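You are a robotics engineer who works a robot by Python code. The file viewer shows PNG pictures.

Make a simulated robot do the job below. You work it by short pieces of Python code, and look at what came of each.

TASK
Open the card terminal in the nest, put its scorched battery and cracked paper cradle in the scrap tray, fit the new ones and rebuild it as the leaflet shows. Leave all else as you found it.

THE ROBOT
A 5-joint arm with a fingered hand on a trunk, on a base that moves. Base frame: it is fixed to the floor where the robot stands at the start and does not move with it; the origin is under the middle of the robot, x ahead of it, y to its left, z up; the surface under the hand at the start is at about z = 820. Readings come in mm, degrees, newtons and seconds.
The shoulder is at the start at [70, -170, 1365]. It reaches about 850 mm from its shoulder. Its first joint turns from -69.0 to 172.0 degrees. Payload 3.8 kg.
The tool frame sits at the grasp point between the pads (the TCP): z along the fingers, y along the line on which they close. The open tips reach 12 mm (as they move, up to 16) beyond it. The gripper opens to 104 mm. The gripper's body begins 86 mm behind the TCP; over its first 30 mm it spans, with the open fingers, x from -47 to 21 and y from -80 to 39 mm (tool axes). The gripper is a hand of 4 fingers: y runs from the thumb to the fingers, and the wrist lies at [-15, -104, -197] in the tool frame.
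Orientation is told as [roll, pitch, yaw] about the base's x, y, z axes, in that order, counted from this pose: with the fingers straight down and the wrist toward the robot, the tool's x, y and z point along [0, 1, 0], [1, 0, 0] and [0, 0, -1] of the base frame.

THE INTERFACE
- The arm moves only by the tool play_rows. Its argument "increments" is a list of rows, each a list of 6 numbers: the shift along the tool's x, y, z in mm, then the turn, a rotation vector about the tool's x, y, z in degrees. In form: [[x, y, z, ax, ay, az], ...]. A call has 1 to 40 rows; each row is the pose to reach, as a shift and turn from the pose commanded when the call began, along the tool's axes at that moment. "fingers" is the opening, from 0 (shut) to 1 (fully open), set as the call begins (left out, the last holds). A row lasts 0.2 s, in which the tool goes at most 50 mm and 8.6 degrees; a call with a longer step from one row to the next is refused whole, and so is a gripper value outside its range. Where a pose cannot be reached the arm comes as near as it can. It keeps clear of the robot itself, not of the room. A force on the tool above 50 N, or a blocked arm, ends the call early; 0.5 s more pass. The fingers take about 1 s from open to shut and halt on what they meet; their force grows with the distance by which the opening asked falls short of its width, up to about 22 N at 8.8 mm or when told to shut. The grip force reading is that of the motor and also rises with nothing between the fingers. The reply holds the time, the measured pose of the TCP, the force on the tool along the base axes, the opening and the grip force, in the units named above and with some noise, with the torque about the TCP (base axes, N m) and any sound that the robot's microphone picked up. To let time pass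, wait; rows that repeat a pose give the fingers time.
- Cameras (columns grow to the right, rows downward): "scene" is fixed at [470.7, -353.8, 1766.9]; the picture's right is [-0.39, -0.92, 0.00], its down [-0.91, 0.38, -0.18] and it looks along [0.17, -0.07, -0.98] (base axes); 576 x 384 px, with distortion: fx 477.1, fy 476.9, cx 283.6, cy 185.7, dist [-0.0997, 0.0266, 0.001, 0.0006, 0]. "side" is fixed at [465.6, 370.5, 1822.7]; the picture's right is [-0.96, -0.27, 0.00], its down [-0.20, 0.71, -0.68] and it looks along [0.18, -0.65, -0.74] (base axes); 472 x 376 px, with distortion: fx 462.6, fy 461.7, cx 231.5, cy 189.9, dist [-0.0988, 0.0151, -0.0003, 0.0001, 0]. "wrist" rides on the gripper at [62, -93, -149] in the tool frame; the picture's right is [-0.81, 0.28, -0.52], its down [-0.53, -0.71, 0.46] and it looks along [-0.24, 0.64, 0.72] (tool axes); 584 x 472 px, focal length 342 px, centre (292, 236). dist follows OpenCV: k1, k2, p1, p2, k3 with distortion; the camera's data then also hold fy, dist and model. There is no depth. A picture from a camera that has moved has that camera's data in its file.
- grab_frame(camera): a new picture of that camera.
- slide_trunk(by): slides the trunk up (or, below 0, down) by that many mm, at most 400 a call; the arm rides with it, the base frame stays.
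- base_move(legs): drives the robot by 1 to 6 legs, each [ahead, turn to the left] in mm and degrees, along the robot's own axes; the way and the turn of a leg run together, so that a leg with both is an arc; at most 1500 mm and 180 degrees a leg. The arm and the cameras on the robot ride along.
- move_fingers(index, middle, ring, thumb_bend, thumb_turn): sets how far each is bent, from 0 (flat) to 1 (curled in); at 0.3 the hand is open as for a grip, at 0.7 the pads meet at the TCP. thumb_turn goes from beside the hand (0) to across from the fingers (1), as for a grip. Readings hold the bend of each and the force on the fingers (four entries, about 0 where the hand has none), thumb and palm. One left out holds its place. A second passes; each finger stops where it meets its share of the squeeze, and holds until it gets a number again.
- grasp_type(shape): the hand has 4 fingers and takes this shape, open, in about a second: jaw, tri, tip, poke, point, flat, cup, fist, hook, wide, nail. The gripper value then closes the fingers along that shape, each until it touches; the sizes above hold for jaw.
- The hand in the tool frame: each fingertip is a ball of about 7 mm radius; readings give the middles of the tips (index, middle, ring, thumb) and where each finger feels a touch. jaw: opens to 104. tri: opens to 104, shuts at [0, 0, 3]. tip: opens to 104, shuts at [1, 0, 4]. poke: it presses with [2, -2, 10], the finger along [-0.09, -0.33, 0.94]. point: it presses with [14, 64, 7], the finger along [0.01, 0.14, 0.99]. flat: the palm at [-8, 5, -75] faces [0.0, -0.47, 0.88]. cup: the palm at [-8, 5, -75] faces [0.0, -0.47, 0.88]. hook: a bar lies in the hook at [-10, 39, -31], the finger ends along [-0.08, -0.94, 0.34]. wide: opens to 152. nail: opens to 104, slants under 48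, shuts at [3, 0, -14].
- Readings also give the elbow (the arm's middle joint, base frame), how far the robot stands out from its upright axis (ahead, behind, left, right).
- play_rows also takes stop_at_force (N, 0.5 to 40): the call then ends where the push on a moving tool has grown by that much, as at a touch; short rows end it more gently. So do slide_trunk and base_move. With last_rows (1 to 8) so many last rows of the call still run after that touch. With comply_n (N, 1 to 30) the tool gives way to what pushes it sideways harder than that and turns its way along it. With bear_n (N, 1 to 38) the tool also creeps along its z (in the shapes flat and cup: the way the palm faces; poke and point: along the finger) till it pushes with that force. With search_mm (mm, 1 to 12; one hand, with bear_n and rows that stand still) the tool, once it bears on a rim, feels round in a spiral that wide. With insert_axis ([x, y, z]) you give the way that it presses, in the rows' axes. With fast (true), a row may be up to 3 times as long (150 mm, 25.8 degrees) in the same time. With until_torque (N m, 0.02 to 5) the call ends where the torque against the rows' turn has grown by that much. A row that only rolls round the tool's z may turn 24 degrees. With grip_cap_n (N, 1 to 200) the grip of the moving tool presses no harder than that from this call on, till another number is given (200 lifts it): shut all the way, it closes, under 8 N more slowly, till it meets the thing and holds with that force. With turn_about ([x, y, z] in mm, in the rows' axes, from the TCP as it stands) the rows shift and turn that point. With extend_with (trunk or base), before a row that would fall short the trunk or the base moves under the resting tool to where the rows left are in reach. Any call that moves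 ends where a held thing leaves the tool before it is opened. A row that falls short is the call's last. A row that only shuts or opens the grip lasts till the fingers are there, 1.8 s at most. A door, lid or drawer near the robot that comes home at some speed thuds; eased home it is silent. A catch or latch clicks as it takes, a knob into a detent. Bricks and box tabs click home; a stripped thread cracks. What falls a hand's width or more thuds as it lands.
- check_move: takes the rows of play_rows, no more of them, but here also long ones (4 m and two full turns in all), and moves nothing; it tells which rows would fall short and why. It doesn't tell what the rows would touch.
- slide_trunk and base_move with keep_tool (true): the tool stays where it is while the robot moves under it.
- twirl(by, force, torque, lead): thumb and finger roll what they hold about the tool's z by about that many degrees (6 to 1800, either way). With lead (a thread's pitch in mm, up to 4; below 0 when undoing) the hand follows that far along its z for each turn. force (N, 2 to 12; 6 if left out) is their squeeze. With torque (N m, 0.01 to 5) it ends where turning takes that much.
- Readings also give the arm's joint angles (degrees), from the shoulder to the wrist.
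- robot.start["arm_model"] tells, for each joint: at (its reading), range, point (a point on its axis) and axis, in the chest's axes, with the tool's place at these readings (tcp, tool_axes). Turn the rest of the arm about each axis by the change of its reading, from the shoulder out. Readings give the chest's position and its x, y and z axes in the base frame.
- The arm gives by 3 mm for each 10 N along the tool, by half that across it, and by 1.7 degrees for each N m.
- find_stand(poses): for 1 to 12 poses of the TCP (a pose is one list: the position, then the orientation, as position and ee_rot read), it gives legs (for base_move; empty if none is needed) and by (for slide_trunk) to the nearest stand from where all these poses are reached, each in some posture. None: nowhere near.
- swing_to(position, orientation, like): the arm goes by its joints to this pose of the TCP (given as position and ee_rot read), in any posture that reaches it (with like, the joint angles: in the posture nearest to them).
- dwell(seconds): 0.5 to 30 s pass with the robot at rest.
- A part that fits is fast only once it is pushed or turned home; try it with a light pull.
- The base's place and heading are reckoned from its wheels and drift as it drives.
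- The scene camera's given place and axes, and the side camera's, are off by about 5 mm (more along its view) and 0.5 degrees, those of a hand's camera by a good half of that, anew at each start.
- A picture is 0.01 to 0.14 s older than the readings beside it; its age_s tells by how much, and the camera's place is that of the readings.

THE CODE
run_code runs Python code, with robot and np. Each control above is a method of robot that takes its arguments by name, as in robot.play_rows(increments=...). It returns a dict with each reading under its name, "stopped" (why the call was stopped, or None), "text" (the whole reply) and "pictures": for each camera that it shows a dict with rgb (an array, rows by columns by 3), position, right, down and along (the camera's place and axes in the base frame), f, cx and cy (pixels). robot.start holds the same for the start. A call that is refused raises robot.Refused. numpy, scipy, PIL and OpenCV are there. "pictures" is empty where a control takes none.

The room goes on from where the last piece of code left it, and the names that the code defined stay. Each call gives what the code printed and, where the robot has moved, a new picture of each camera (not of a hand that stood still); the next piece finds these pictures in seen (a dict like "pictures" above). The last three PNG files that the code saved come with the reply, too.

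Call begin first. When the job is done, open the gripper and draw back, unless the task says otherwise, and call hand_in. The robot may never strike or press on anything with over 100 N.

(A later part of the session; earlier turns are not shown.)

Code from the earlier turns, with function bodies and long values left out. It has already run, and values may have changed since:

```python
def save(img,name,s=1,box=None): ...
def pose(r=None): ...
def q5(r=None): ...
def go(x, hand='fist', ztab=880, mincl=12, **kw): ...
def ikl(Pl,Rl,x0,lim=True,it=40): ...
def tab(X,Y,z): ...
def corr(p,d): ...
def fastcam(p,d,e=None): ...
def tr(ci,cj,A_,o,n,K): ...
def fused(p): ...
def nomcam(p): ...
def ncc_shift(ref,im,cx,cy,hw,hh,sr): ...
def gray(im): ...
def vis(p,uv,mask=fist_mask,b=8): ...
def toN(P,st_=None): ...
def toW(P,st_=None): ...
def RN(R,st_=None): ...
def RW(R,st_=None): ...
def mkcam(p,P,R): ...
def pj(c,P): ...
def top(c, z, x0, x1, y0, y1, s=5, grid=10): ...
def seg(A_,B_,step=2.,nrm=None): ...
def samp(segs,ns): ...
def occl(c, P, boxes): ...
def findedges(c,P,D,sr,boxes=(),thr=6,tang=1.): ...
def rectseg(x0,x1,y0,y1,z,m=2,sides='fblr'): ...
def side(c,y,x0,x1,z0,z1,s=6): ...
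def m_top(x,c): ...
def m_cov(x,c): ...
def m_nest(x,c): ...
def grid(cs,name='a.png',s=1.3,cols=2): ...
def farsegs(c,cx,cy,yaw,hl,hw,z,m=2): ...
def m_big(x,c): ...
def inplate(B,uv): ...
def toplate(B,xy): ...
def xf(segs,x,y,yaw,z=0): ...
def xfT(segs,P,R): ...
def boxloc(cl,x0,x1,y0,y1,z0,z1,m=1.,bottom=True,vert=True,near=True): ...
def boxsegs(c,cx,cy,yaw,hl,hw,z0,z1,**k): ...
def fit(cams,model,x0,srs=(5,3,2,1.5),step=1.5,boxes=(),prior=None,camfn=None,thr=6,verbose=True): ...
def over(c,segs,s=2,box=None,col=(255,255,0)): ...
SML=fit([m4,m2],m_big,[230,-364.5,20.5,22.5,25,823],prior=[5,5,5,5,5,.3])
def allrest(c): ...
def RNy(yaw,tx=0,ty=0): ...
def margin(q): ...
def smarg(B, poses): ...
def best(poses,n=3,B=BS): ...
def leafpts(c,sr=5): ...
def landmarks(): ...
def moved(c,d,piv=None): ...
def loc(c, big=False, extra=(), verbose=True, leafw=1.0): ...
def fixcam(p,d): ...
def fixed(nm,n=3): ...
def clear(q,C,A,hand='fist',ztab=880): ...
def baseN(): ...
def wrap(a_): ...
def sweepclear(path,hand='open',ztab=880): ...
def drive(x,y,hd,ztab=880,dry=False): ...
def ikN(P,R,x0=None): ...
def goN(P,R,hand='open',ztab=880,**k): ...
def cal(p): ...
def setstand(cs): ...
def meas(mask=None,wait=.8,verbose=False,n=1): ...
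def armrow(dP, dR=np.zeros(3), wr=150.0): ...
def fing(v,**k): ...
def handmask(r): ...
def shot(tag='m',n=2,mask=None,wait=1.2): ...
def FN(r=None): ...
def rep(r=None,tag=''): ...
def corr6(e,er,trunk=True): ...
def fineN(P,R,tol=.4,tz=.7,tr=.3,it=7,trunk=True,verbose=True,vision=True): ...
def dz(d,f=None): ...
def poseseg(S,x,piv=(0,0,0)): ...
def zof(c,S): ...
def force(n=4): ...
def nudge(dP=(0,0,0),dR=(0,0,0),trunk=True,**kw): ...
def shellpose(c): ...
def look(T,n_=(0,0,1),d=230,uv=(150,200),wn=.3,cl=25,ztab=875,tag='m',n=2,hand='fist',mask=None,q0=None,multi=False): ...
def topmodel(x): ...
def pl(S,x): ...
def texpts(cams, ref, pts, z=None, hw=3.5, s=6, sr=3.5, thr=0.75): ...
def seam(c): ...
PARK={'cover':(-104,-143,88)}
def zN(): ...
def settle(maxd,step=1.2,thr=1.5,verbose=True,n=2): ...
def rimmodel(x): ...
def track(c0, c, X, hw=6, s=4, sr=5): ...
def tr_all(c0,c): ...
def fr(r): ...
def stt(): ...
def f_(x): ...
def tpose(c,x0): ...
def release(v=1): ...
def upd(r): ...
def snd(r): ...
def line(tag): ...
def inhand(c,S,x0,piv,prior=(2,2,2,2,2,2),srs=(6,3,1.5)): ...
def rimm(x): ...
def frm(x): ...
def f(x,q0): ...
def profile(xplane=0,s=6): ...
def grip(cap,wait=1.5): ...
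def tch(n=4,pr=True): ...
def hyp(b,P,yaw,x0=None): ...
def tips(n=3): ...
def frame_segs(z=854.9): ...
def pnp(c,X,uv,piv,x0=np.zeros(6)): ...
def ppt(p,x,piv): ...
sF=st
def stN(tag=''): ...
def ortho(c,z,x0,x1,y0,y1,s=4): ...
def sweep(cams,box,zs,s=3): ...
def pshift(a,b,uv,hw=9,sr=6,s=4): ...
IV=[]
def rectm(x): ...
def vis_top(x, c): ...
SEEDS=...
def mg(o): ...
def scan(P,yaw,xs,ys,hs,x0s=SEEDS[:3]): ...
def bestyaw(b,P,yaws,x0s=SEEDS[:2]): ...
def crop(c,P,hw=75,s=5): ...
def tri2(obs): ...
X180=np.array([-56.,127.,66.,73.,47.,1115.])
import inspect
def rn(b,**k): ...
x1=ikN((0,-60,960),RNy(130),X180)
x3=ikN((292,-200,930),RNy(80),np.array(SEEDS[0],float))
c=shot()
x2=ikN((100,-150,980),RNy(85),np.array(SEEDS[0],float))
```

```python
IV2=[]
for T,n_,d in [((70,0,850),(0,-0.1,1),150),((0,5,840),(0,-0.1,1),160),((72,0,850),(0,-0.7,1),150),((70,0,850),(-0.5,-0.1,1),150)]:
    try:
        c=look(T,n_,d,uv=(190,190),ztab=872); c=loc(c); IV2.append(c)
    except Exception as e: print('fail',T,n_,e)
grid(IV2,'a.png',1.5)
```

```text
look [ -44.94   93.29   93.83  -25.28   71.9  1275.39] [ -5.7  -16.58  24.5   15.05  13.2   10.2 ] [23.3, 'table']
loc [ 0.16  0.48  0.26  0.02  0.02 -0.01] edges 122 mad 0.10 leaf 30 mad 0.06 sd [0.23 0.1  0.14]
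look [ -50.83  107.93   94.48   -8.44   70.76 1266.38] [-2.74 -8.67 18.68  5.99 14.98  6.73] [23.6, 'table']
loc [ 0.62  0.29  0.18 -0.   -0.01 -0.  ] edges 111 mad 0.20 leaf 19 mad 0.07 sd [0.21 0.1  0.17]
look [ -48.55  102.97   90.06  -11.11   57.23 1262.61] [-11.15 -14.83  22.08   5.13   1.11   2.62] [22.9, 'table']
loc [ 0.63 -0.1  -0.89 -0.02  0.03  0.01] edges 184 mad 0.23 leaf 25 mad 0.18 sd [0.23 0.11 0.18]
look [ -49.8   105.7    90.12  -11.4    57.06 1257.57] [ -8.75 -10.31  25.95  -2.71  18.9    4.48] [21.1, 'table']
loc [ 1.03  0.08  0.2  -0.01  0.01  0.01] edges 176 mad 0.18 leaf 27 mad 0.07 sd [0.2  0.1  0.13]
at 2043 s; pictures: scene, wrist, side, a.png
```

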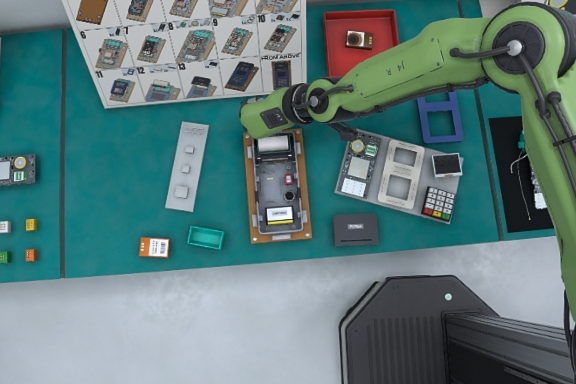

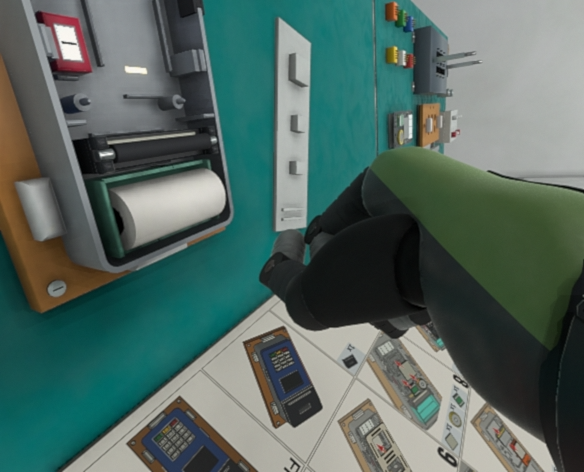

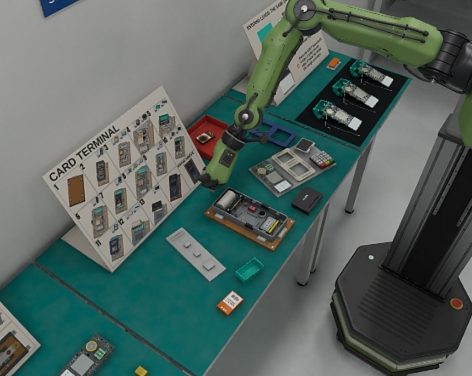

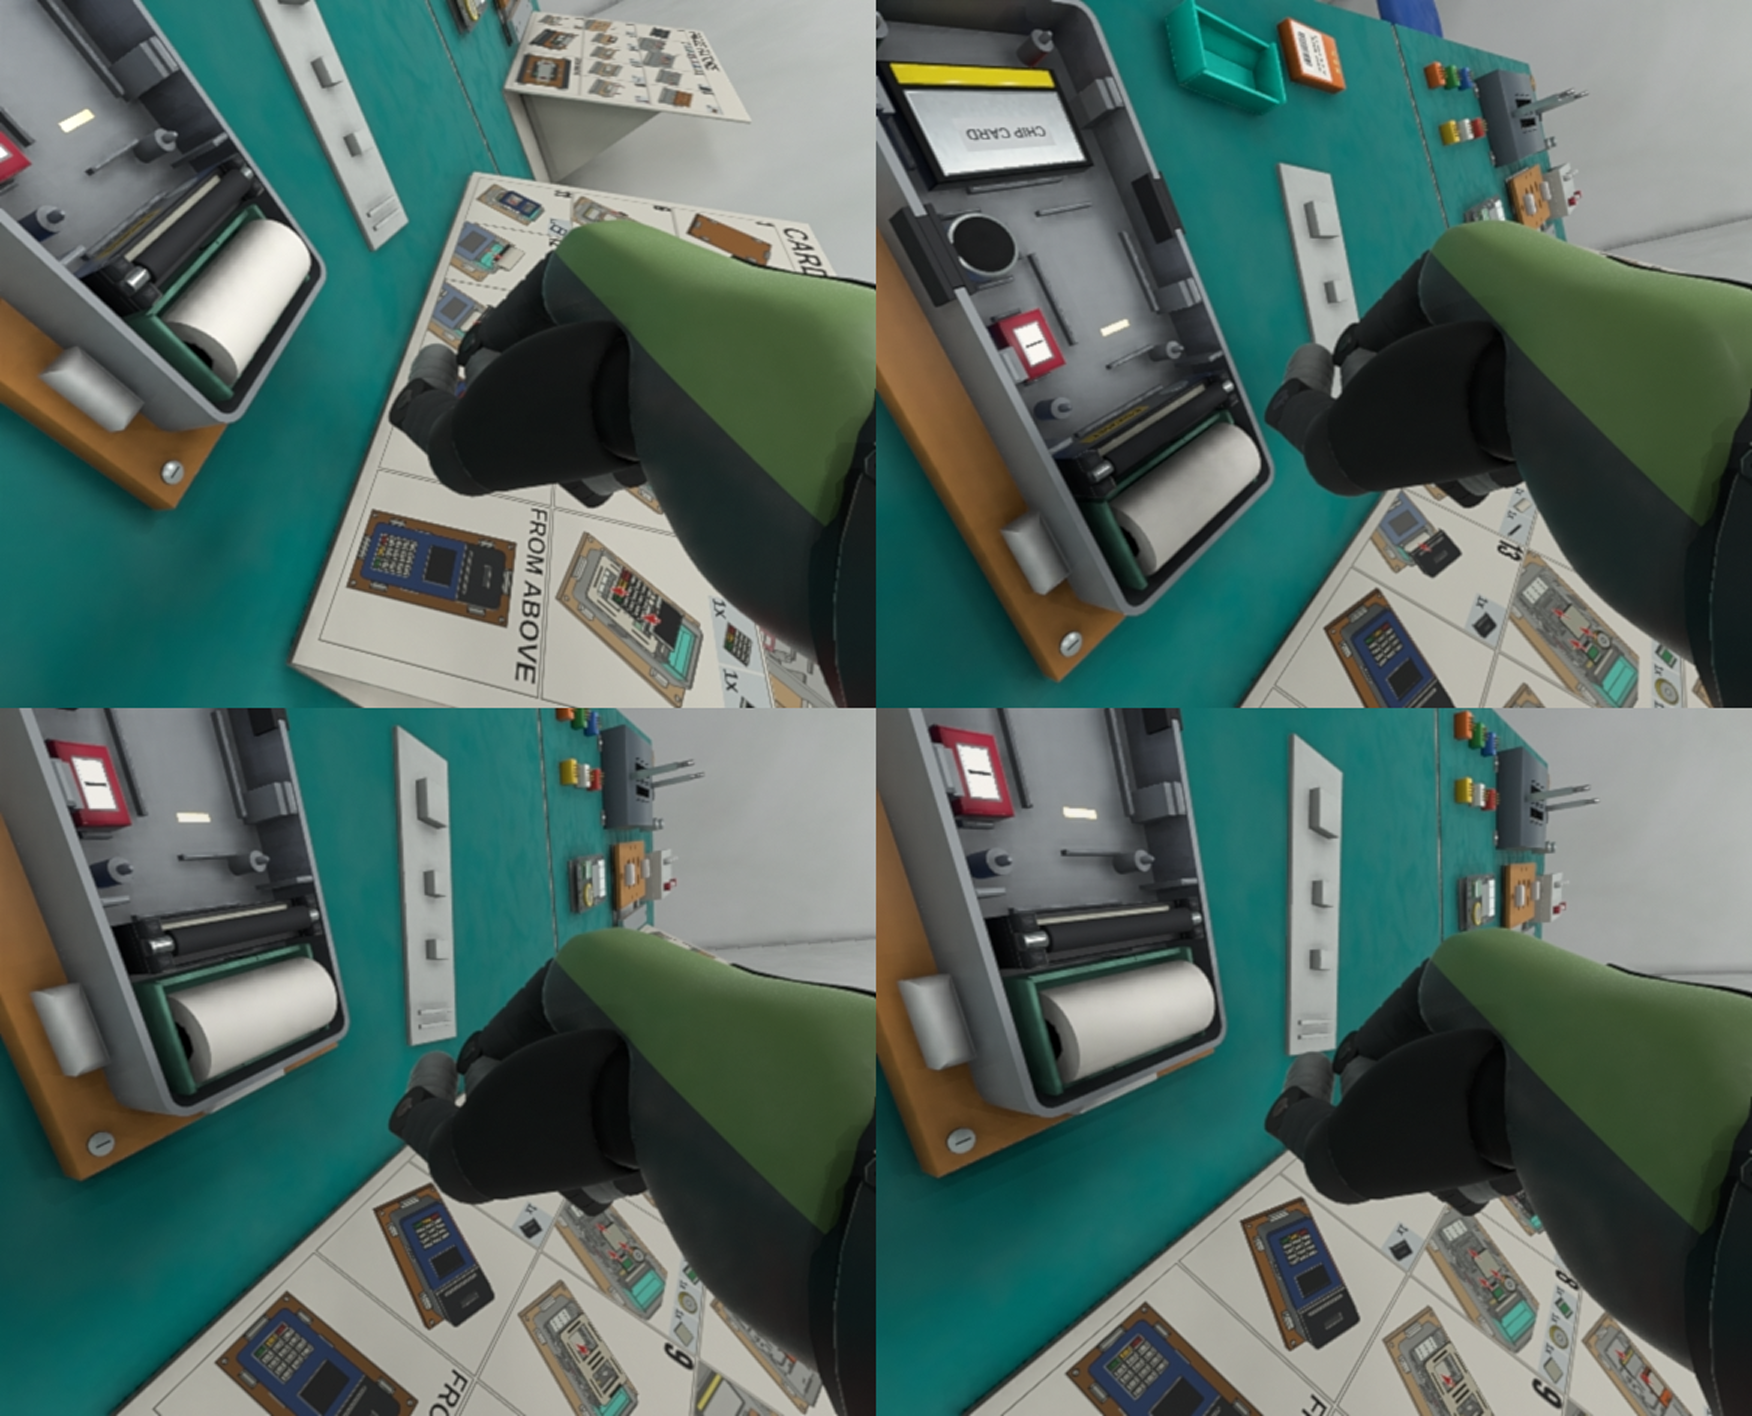

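```python
save(np.hstack([top(IV2[1],835.8,-55,40,-25,45,9,10),top(IV2[1],833.3,-55,40,-25,45,9,10)]),'a.png')
save(np.hstack([top(IV2[1],853.7,35,105,-50,50,8,10),top(IV2[0],853.7,35,105,-50,50,8,10)]),'b.png')
# roll overlay
def cyl(cx,cz,r,y0,y1,n=24):
    S=[]
    for y in (y0,y1):
        a=np.linspace(0,2*np.pi,n+1); Q=np.c_[cx+r*np.cos(a),np.full(n+1,y),cz+r*np.sin(a)]
        S+=[(Q[i],Q[i+1]) for i in range(n)]
    return S
ims=[]
for c in (IV2[0],IV2[2]):
    u,v=pj(c,np.array([72,0,850.])).ravel()[:2]; box=(int(u-105),int(v-95),int(u+105),int(v+95))
    ims.append(over(c,cyl(75.5,851,13.25,-28.5,28.5),4,box))
save(np.hstack(ims),'c.png')
```

```text
at 2043 s; pictures: a.png, b.png, c.png
```

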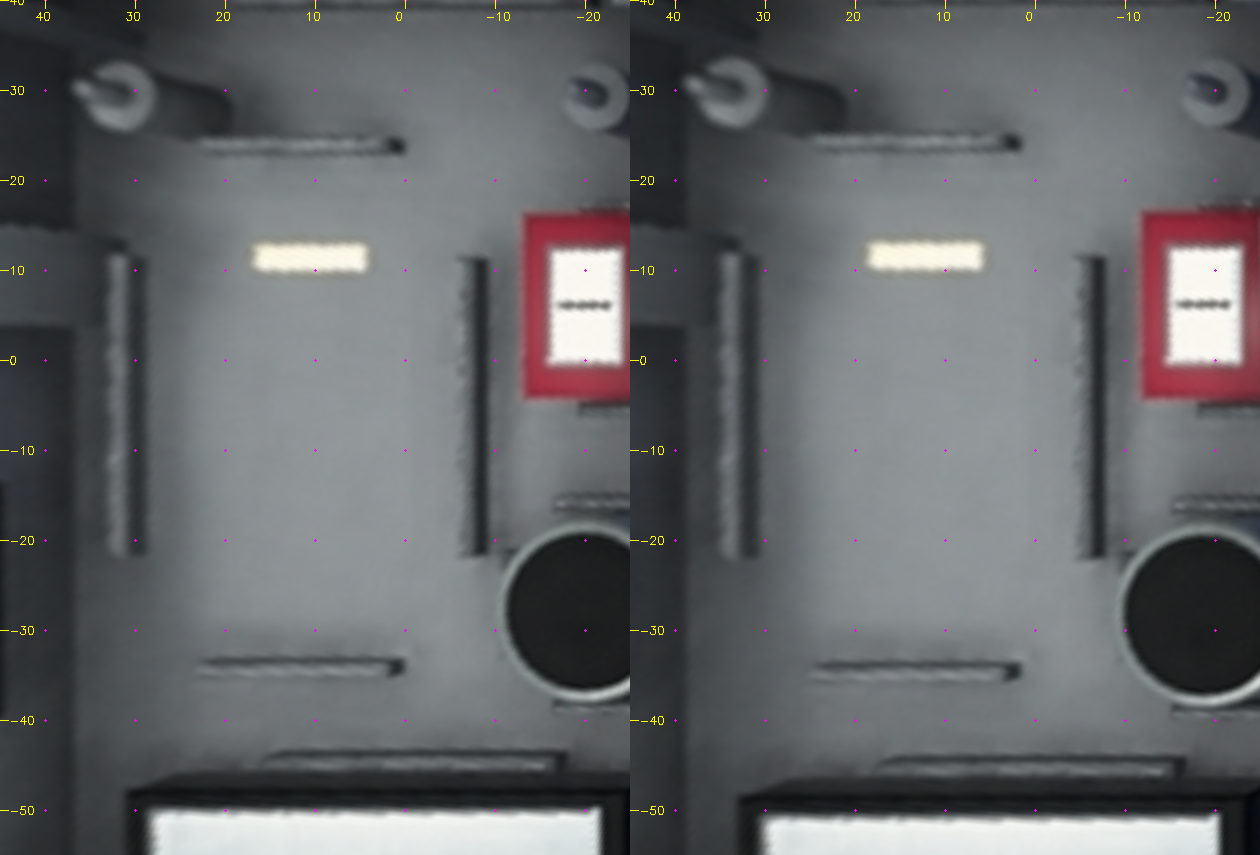

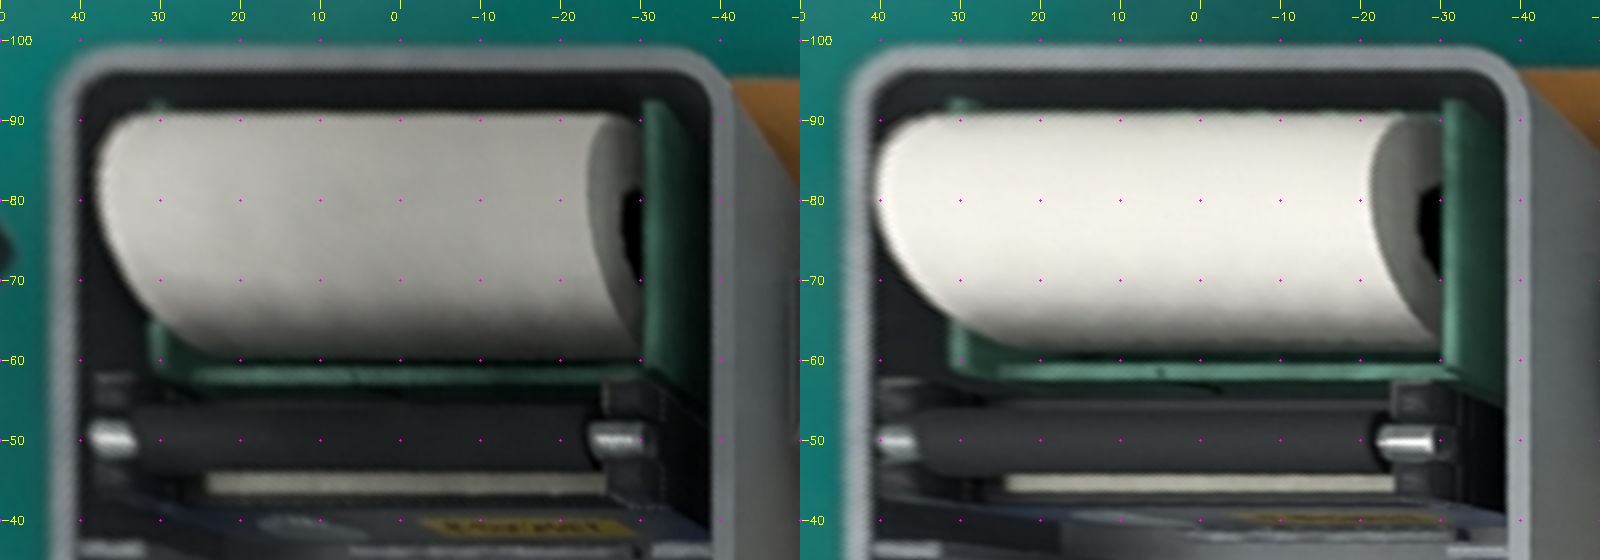

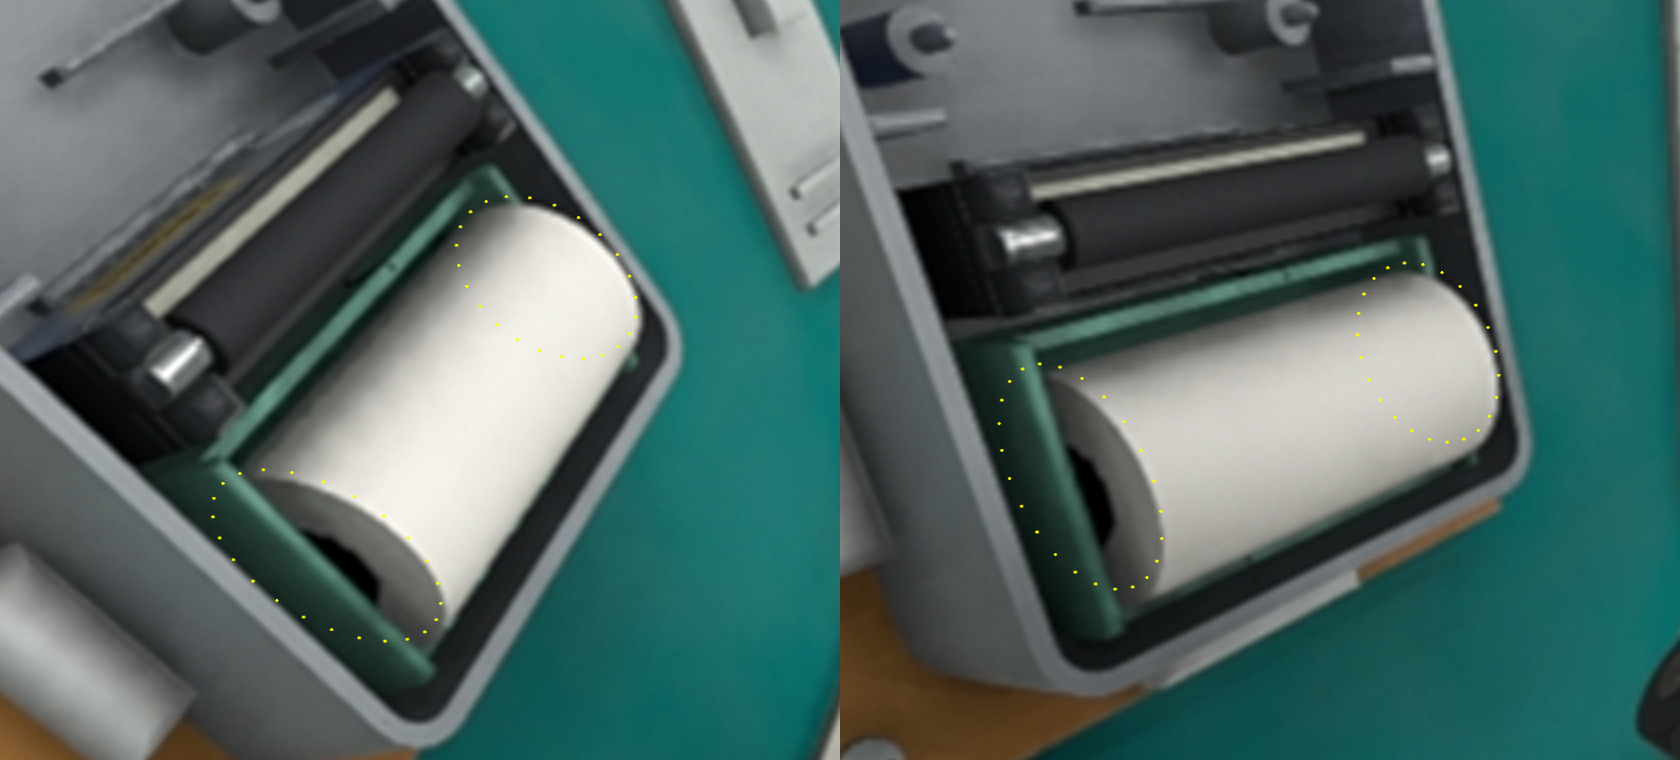

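```python
def rollm(x,c,r=None,L=57.):
    cx,cy,cz,yaw,r=x[:5]; L=x[5] if len(x)>5 else L
    a=np.array([-np.sin(np.radians(yaw)),np.cos(np.radians(yaw)),0]); e1=np.array([a[1],-a[0],0]); e3=np.array([0,0,1.]); C0=np.array([cx,cy,cz])
    d=c['position']-C0; dp=d-(d@a)*a; D=np.linalg.norm(dp); th=np.arctan2(dp@e3,dp@e1); al=np.arccos(r/D)
    S=[]
    for t in (th-al,th+al):
        o=C0+r*(np.cos(t)*e1+np.sin(t)*e3); S.append((o-a*L*.42,o+a*L*.42,bool(np.sin(t)>rollm.smin)))
    for sg in (-1,1):
        facing=(d@a)*sg>L/2
        ts=np.radians(np.linspace(rollm.a0,180-rollm.a0,11))
        for t0,t1 in zip(ts[:-1],ts[1:]):
            tm=(t0+t1)/2; vis=facing or abs(tm-th)<al-.1
            S.append((C0+sg*a*L/2+r*(np.cos(t0)*e1+np.sin(t0)*e3),C0+sg*a*L/2+r*(np.cos(t1)*e1+np.sin(t1)*e3),bool(vis)))
    return S
rollm.smin=0.05; rollm.a0=30
xr=fit(IV2+IV[:4],rollm,[76,-.3,850.5,0,13,57],srs=(3,2,1.5))
xr=fit(IV2,rollm,xr,srs=(3,2,1.5),prior=[2,2,2,2,.1,.1])
ims=[]
for c in (IV2[0],IV2[1]):
    u,v=pj(c,np.array([72,0,850.])).ravel()[:2]; box=(int(u-105),int(v-95),int(u+105),int(v+95))
    ims.append(over(c,rollm(xr,c),4,box))
save(np.hstack(ims),'c.png')
def shellm(x,c): return rectm([x[0],x[1],x[2],98.1,42.1,855.8],c) 
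```

```text
fit [ 76.64   1.61 850.23   0.21  11.45  57.98] n 252 mad 0.36 inl 0.67 sd [0.11 0.12 0.39 0.17 0.25 0.14]
fit [ 77.57   1.51 850.63   0.12  11.47  57.97] n 112 mad 0.40 inl 0.72 sd [0.17 0.29 0.38 0.3  0.05 0.05]
at 2043 s; pictures: c.png
```

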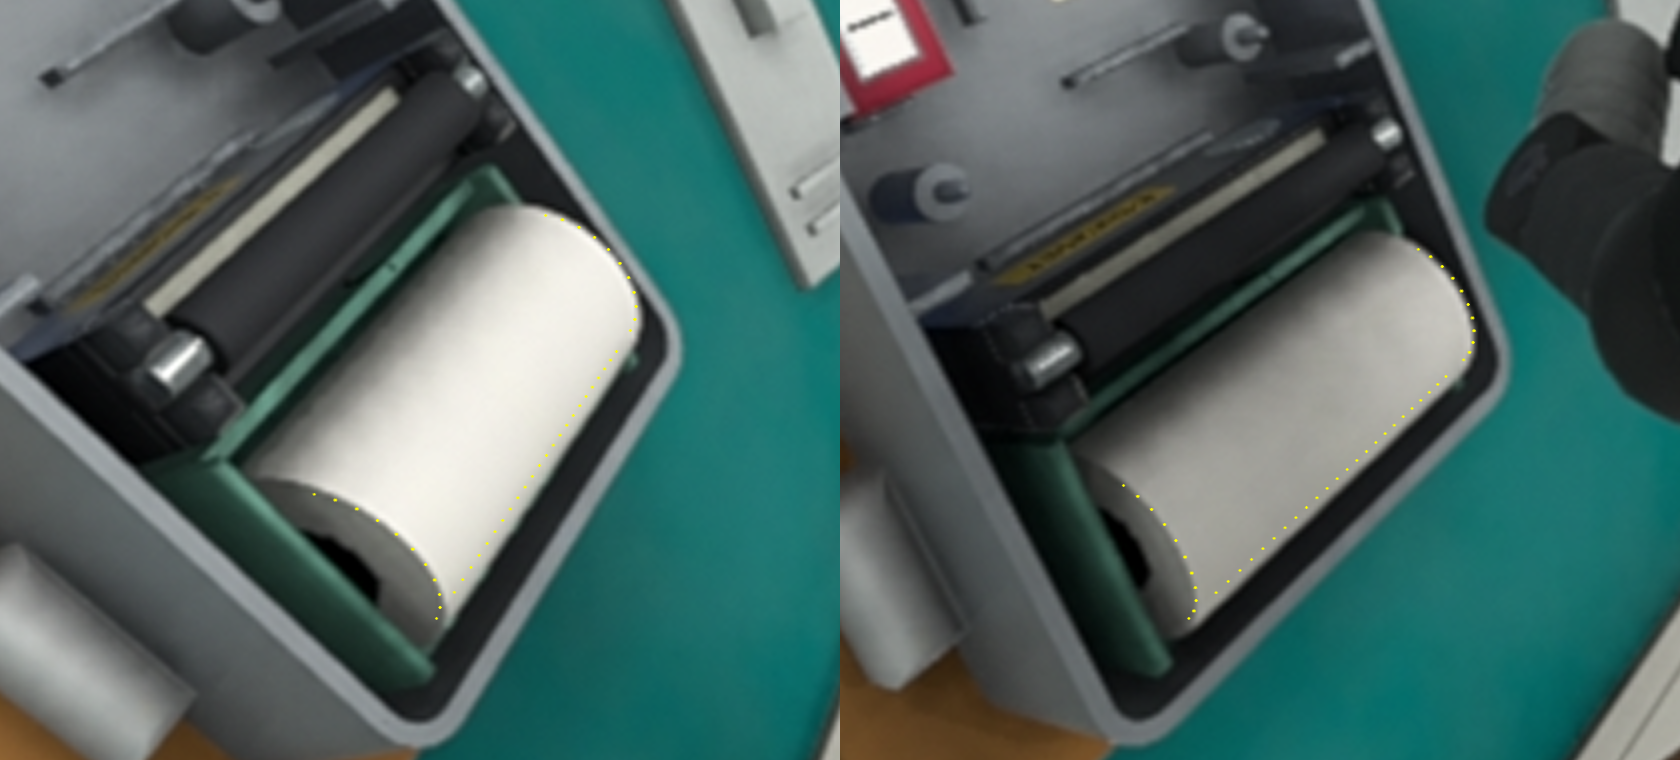

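```python
rollm.smin=-0.35; rollm.a0=15
res=[]
for r0 in (12.5,13.5,14.5):
    for z0 in (848,849.5,851):
        x=fit(IV2+IV[:4],rollm,[76,-.3,z0,0,r0,57],srs=(4,3,2,1.5),verbose=False); res.append((fit.inl*fit.n,x)); print(np.round(x,2),fit.n,round(fit.inl,2))
xr=max(res,key=lambda t:t[0])[1]
ims=[]
for c in (IV2[0],IV2[1],IV[2],IV[0]):
    u,v=pj(c,np.array([72,0,850.])).ravel()[:2]; u=np.clip(u,106,470); v=np.clip(v,96,370); box=(int(u-105),int(v-95),int(u-105)+210,int(v-95)+190)
    ims.append(over(c,rollm(xr,c),4,box))
grid(ims,'c.png',1)
```

```text
[ 76.46   1.87 848.24   0.13  12.67  58.34] 442 0.66
[ 76.46   1.87 848.26   0.13  12.67  58.33] 442 0.66
[ 76.44   1.86 848.3    0.14  12.66  58.3 ] 441 0.65
[ 74.26   0.99 850.35  -0.04  13.28  57.37] 411 0.73
[ 76.67   0.86 847.32   0.07  15.34  57.46] 518 0.61
[ 77.89   1.63 847.75   0.12  14.04  58.01] 533 0.74
[ 76.67   0.85 847.32   0.07  15.34  57.47] 517 0.61
[ 76.67   0.85 847.32   0.06  15.34  57.46] 519 0.61
[ 76.67   0.86 847.32   0.07  15.34  57.46] 518 0.61
at 2043 s; pictures: c.png
```

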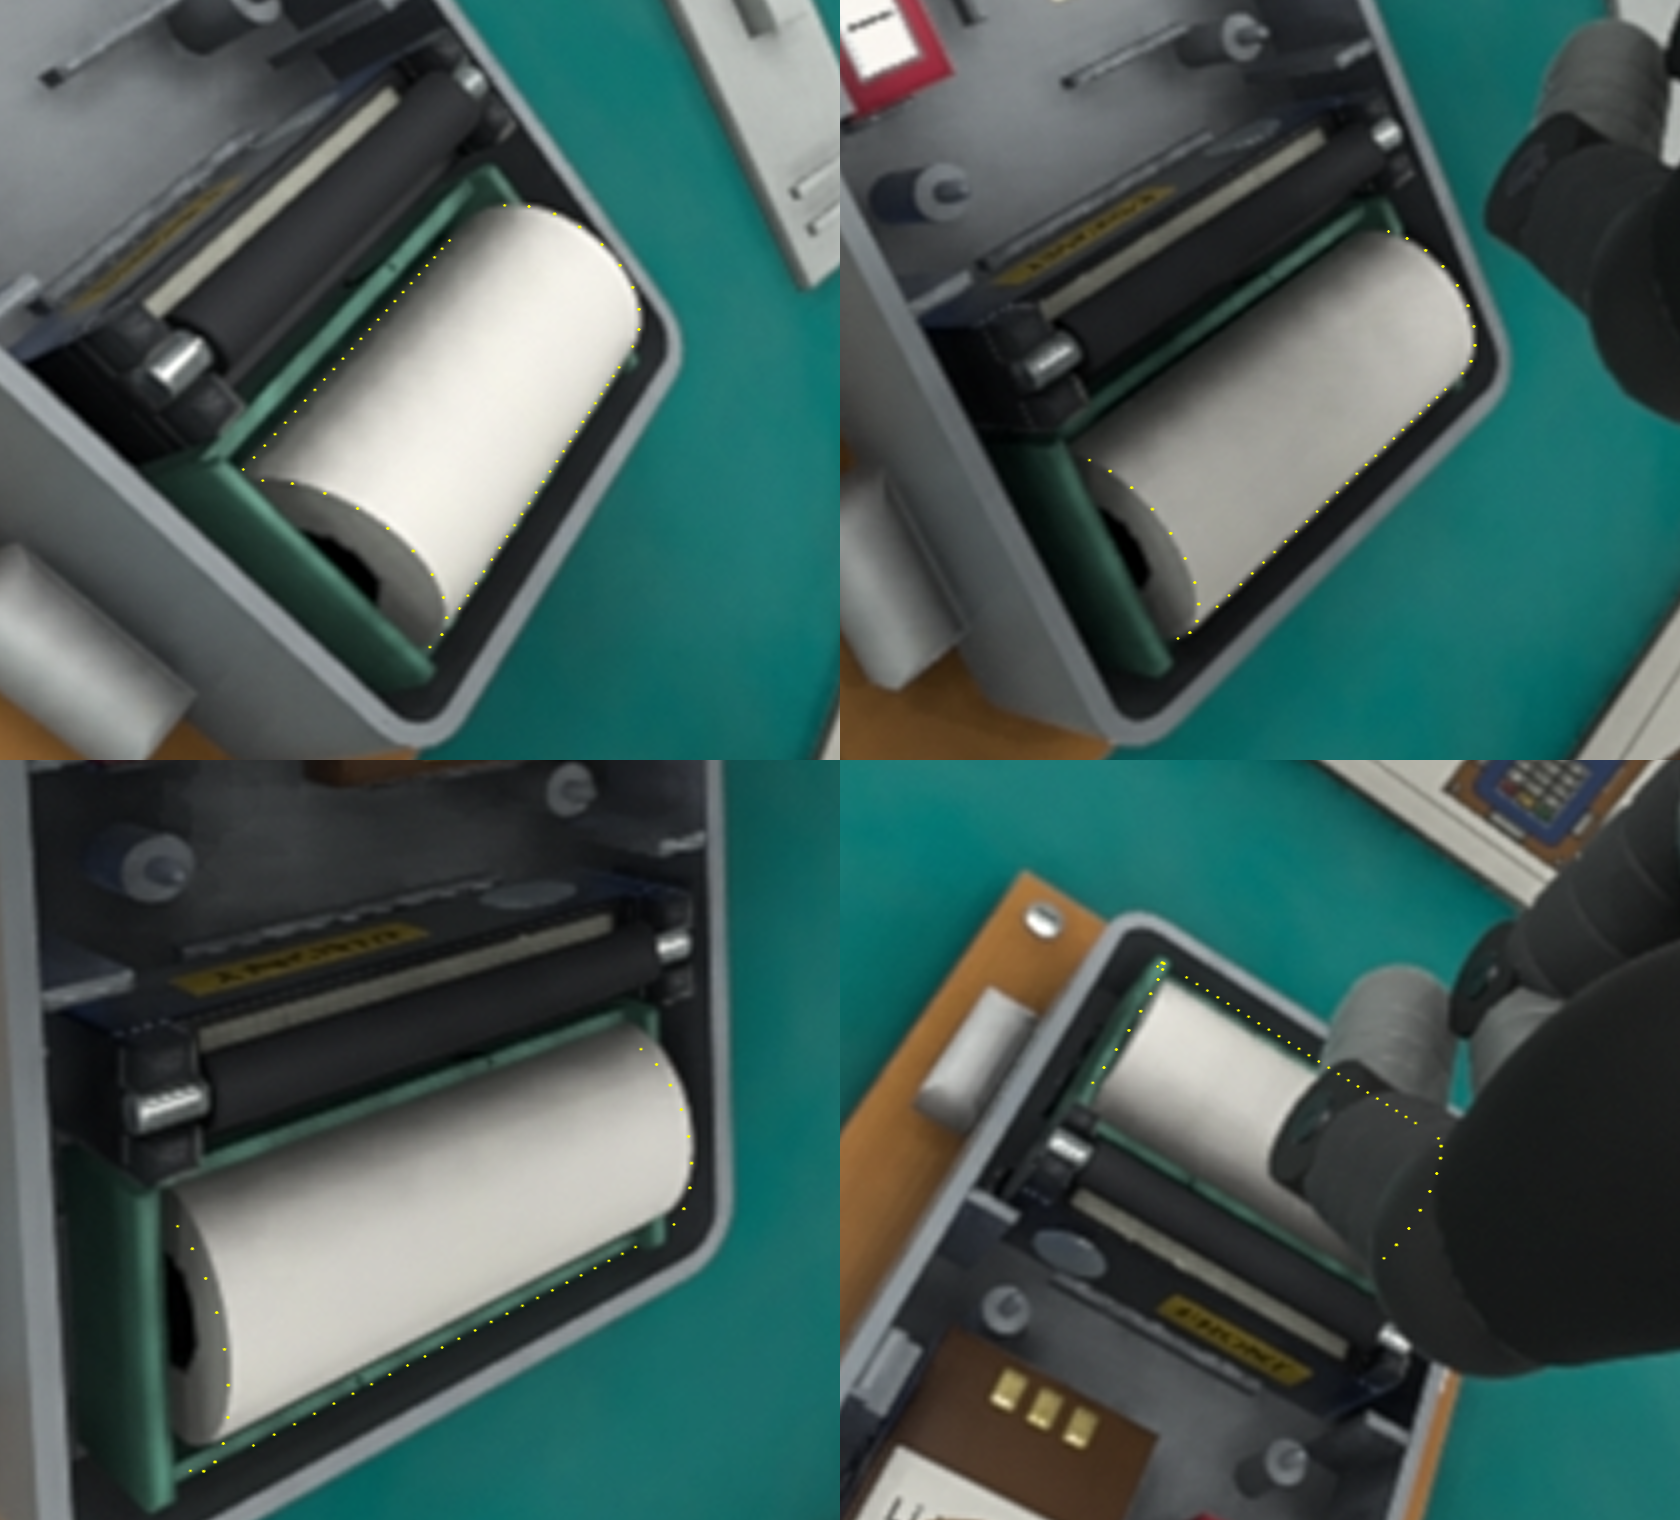

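```python
rollm.smin=-0.1; rollm.a0=20
for x0 in ([74.3,.5,850.4,0,13.25,57],[75.5,0,851,0,13.25,57],[74.5,0,849.5,0,13.5,57]):
    xa=fit(IV[1:4],rollm,x0,srs=(2,1.5,1.5))
xa=fit(IV[1:4],rollm,[74.3,.5,850.4,0,13.25,57],srs=(2,1.5,1.5))
xr=fit(IV2,rollm,np.r_[76.5,0,xa[2:]],srs=(3,2,1.5),prior=[3,3,.02,1,.02,.02])
ims=[]
for c,x in ((IV2[0],xr),(IV2[1],xr),(IV[2],xa),(IV[1],xa)):
    u,v=pj(c,np.array([72,0,850.])).ravel()[:2]; u=np.clip(u,106,470); v=np.clip(v,96,370); box=(int(u-105),int(v-95),int(u-105)+210,int(v-95)+190)
    ims.append(over(c,rollm(x,c),4,box))
grid(ims,'c.png',1)
```

```text
fit [ 74.53   1.39 848.83   0.12  13.94  57.66] n 164 mad 0.19 inl 0.92 sd [0.16 0.13 0.41 0.16 0.23 0.14]
fit [ 74.17   1.27 843.73   0.58  18.92  57.51] n 157 mad 0.32 inl 0.78 sd [0.36 0.16 0.6  0.24 0.46 0.18]
fit [ 76.62   2.3  844.8    0.1   14.36  59.24] n 155 mad 0.15 inl 0.75 sd [0.36 0.16 0.88 0.16 0.59 0.17]
fit [ 74.53   1.39 848.83   0.12  13.94  57.66] n 164 mad 0.19 inl 0.92 sd [0.16 0.13 0.41 0.16 0.23 0.14]
fit [ 77.6    0.82 848.82   0.06  13.94  57.66] n 284 mad 0.13 inl 0.96 sd [0.03 0.04 0.01 0.09 0.01 0.01]
at 2043 s; pictures: c.png
```

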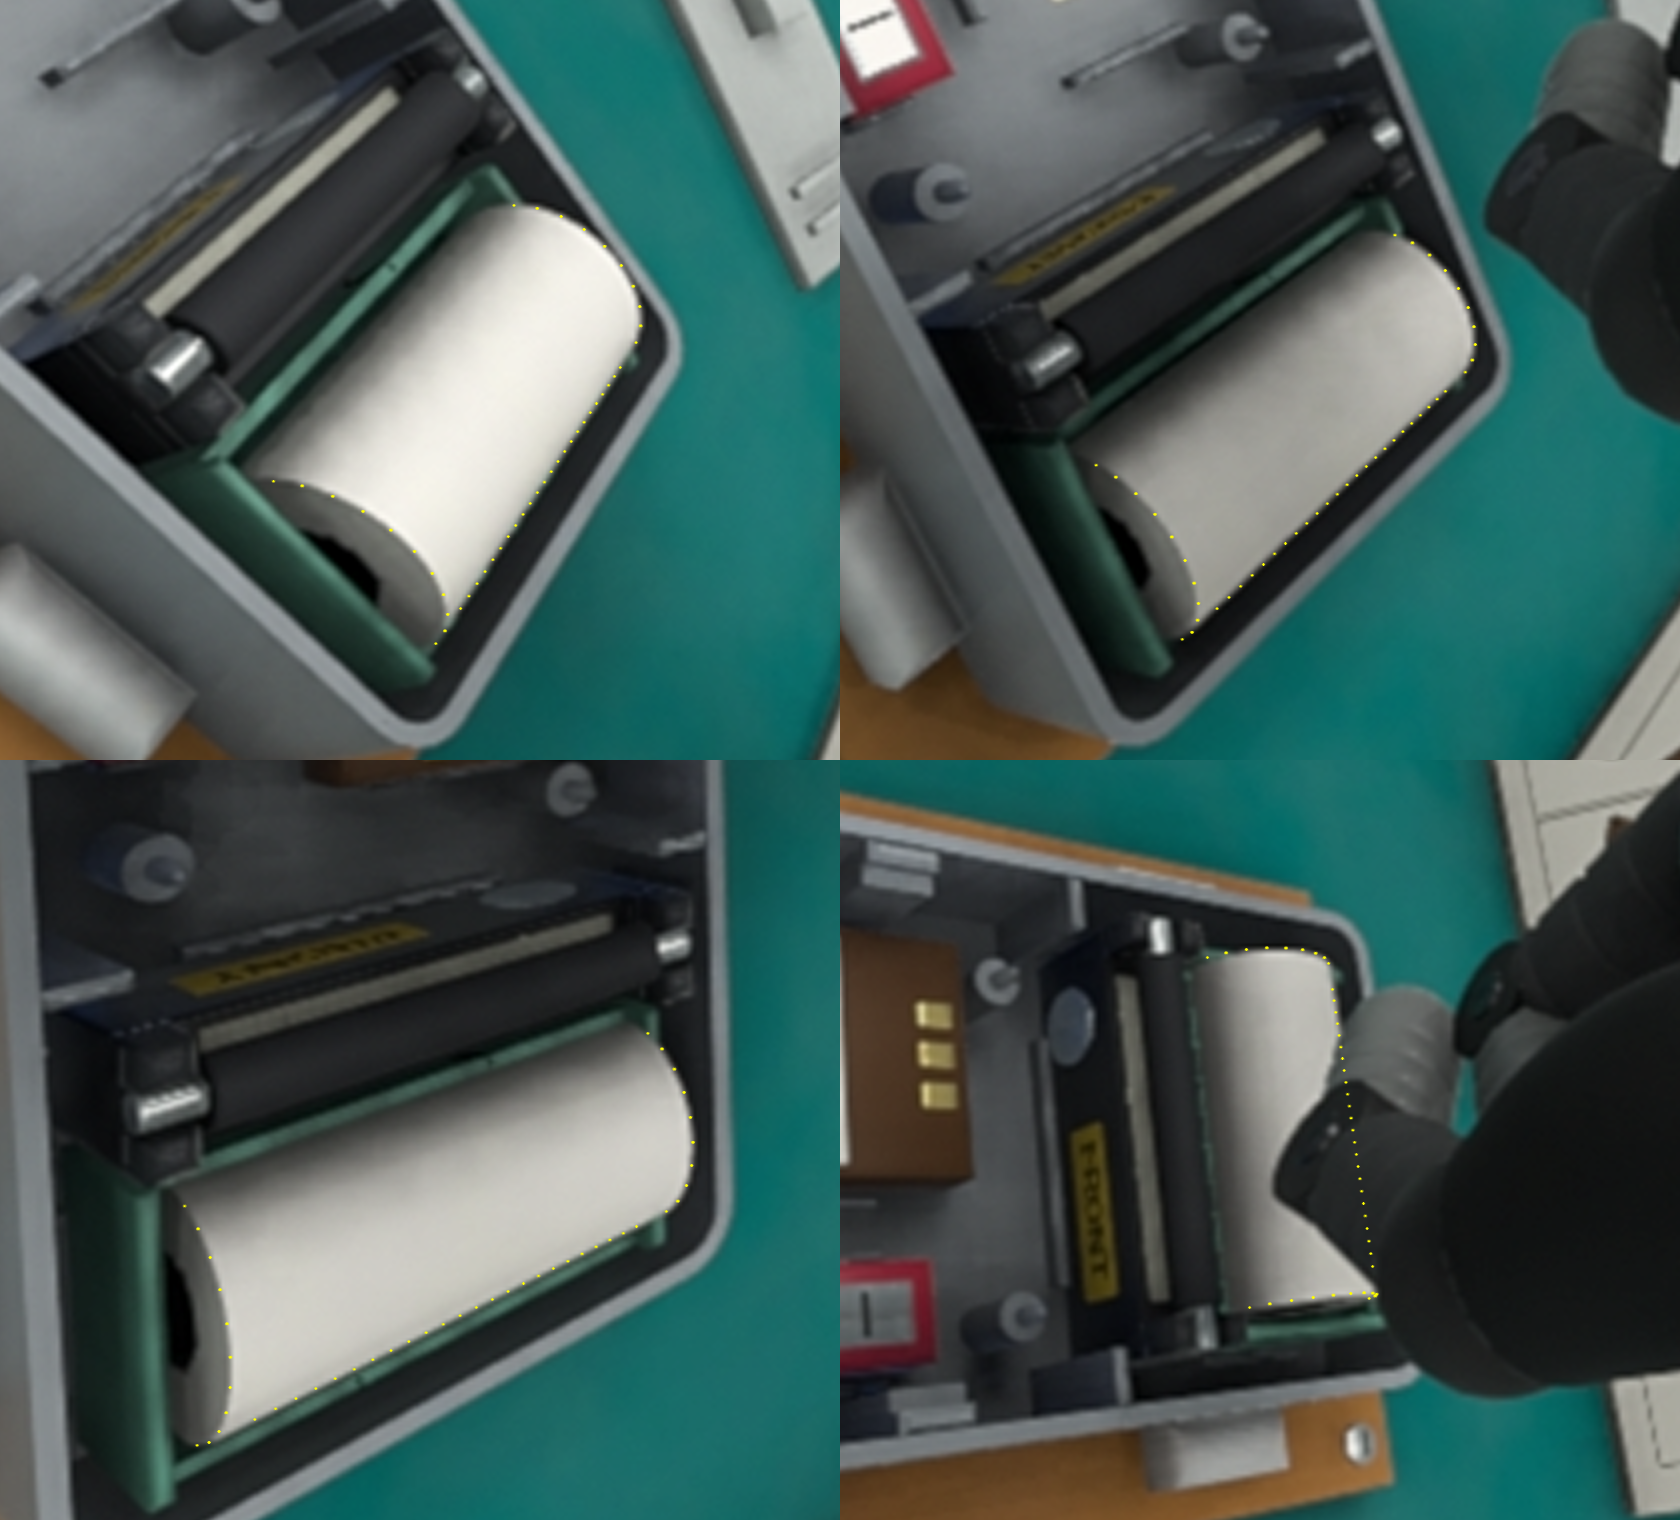

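```python
PARK['roll']={'seat_fit':xr.copy()}
SV=[]
for T,n_,d in [((231,-365,826),(0,-0.2,1),170),((231,-365,826),(-0.5,-0.3,1),170)]:
    try:
        c=look(T,n_,d,uv=(190,190),ztab=865); c=loc(c); SV.append(c)
    except Exception as e: print('fail',T,n_,e)
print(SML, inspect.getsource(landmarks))
grid(SV,'a.png',1.5)
save(np.hstack([top(c,826,195,270,-400,-325,9,10) for c in SV]),'b.png')
```

```text
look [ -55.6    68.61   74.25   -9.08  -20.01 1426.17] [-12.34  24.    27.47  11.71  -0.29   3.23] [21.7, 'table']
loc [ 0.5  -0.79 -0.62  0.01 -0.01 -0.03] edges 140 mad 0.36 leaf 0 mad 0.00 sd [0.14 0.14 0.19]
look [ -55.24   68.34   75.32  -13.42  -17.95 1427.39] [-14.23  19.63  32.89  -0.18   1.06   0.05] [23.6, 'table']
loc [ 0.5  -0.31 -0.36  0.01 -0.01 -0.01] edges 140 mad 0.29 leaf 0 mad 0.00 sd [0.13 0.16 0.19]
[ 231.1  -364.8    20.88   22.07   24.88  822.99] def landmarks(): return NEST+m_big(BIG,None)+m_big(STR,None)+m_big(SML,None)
at 2054 s; pictures: scene, wrist, side, a.png, b.png
```

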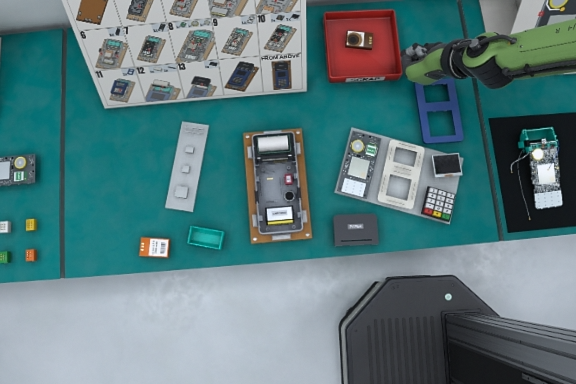

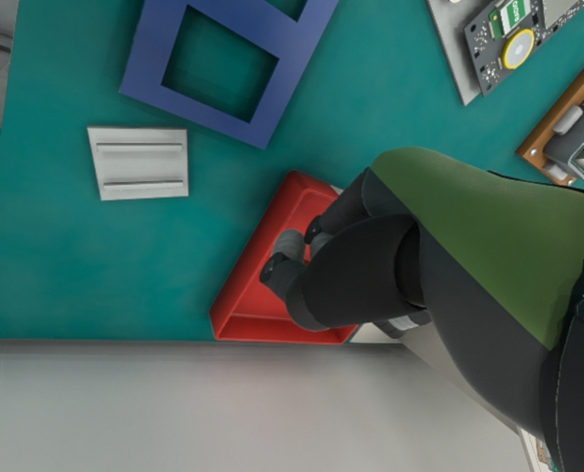

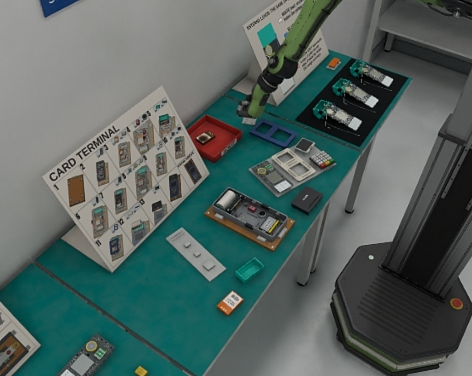

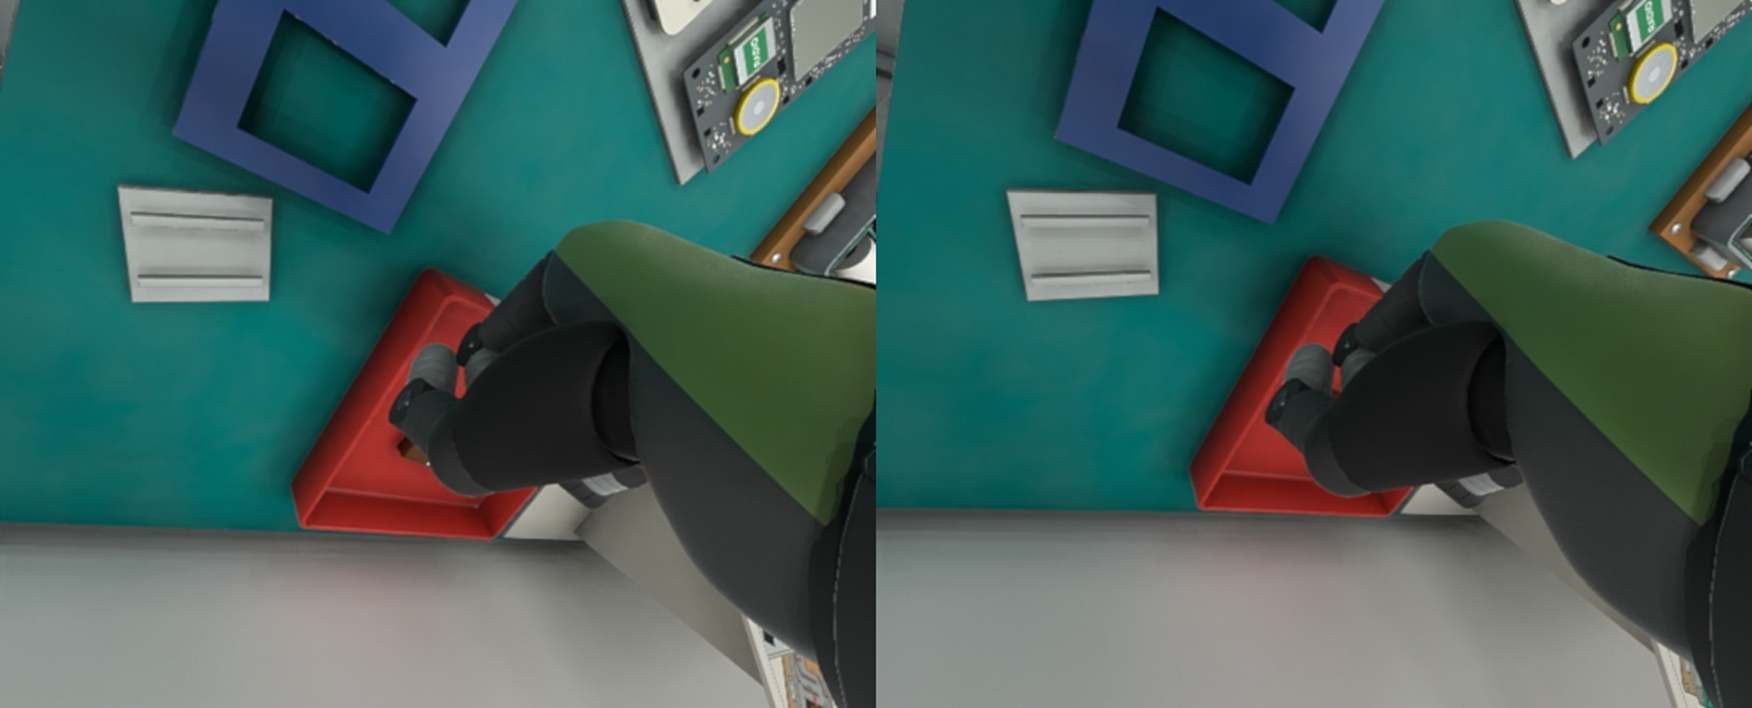

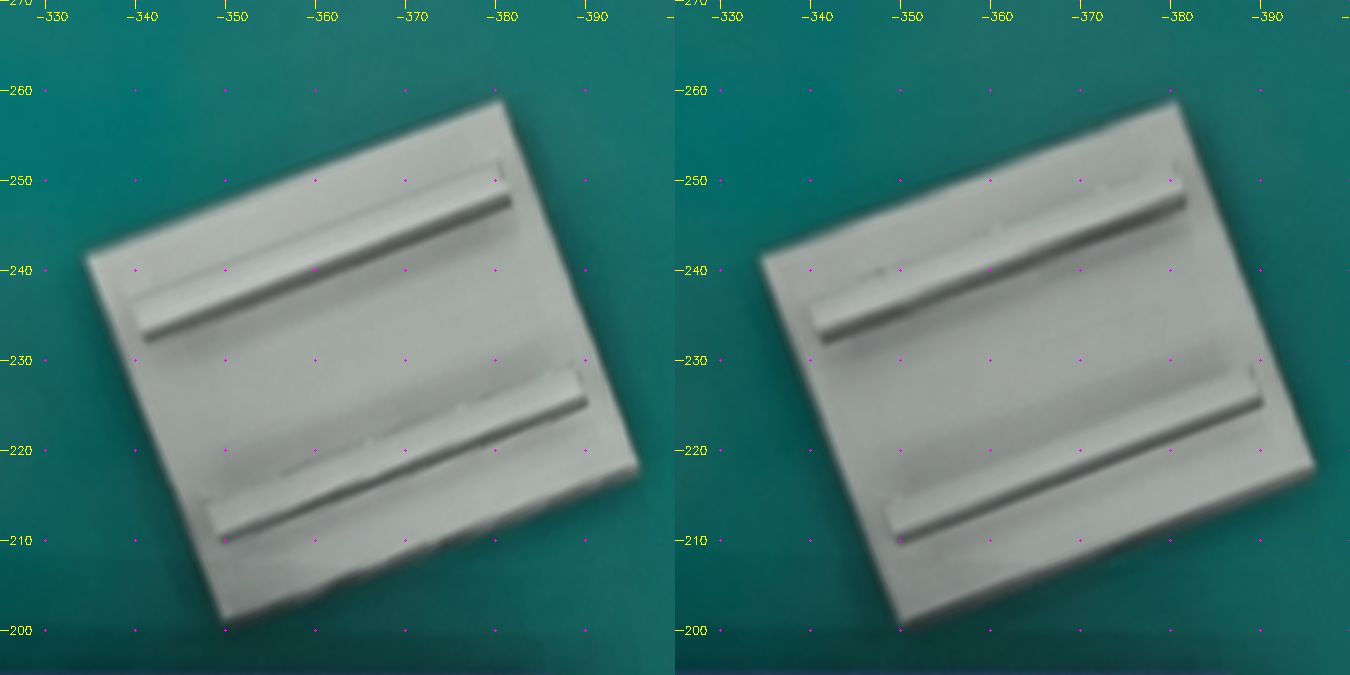

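```python
S0=np.array(SEEDS[0],float)
x=ikN((78,0,930),RNy(90),S0); print(x); go(x,hand='fist',ztab=875)
upd(robot.grasp_type(shape='tip')); fing(0.565,grip_cap_n=200); T=tips()
PR=np.array([xr[0]+T[[0,3],0].mean(), xr[1]-0.5-(T[0,1]+T[3,1])/2, 876]); print(PR)
dz(-45)
c=fineN(PR,RNy(90))
for t in T[[0,3]]: print(np.round(c['P']+c['R']@t,1))
xr2=fit([c],rollm,xr,srs=(3,2,1.5),prior=[3,3,.02,1,.02,.02])
save(over(c,rollm(xr2,c),4,(180,200,420,420)),'a.png')
```

```text
[ -52.59  105.47   85.46    6.19  103.36 1309.9 ]
bend [0.47, 0.93, 0.95, 0.49, 1.0] idx [ 0.1 35.3  4.1] mid [ -8.4  -4.2 -47. ] ring [-24.9  -6.8 -55.2] thb [ -0.2 -37.6   2.9]
[ 77.55   1.47 876.  ]
fine 1 err [ 0.35 -0.16 -0.35] [-0.08  0.01  0.1 ]
[ 77.7  36.6 871.5]
[ 78.2 -36.3 872.8]
fit [ 77.37   0.66 848.82  -0.2   13.94  57.66] n 45 mad 0.08 inl 0.96 sd [0.08 0.1  0.01 0.28 0.01 0.01]
at 2069 s; pictures: scene, wrist, side, a.png
```

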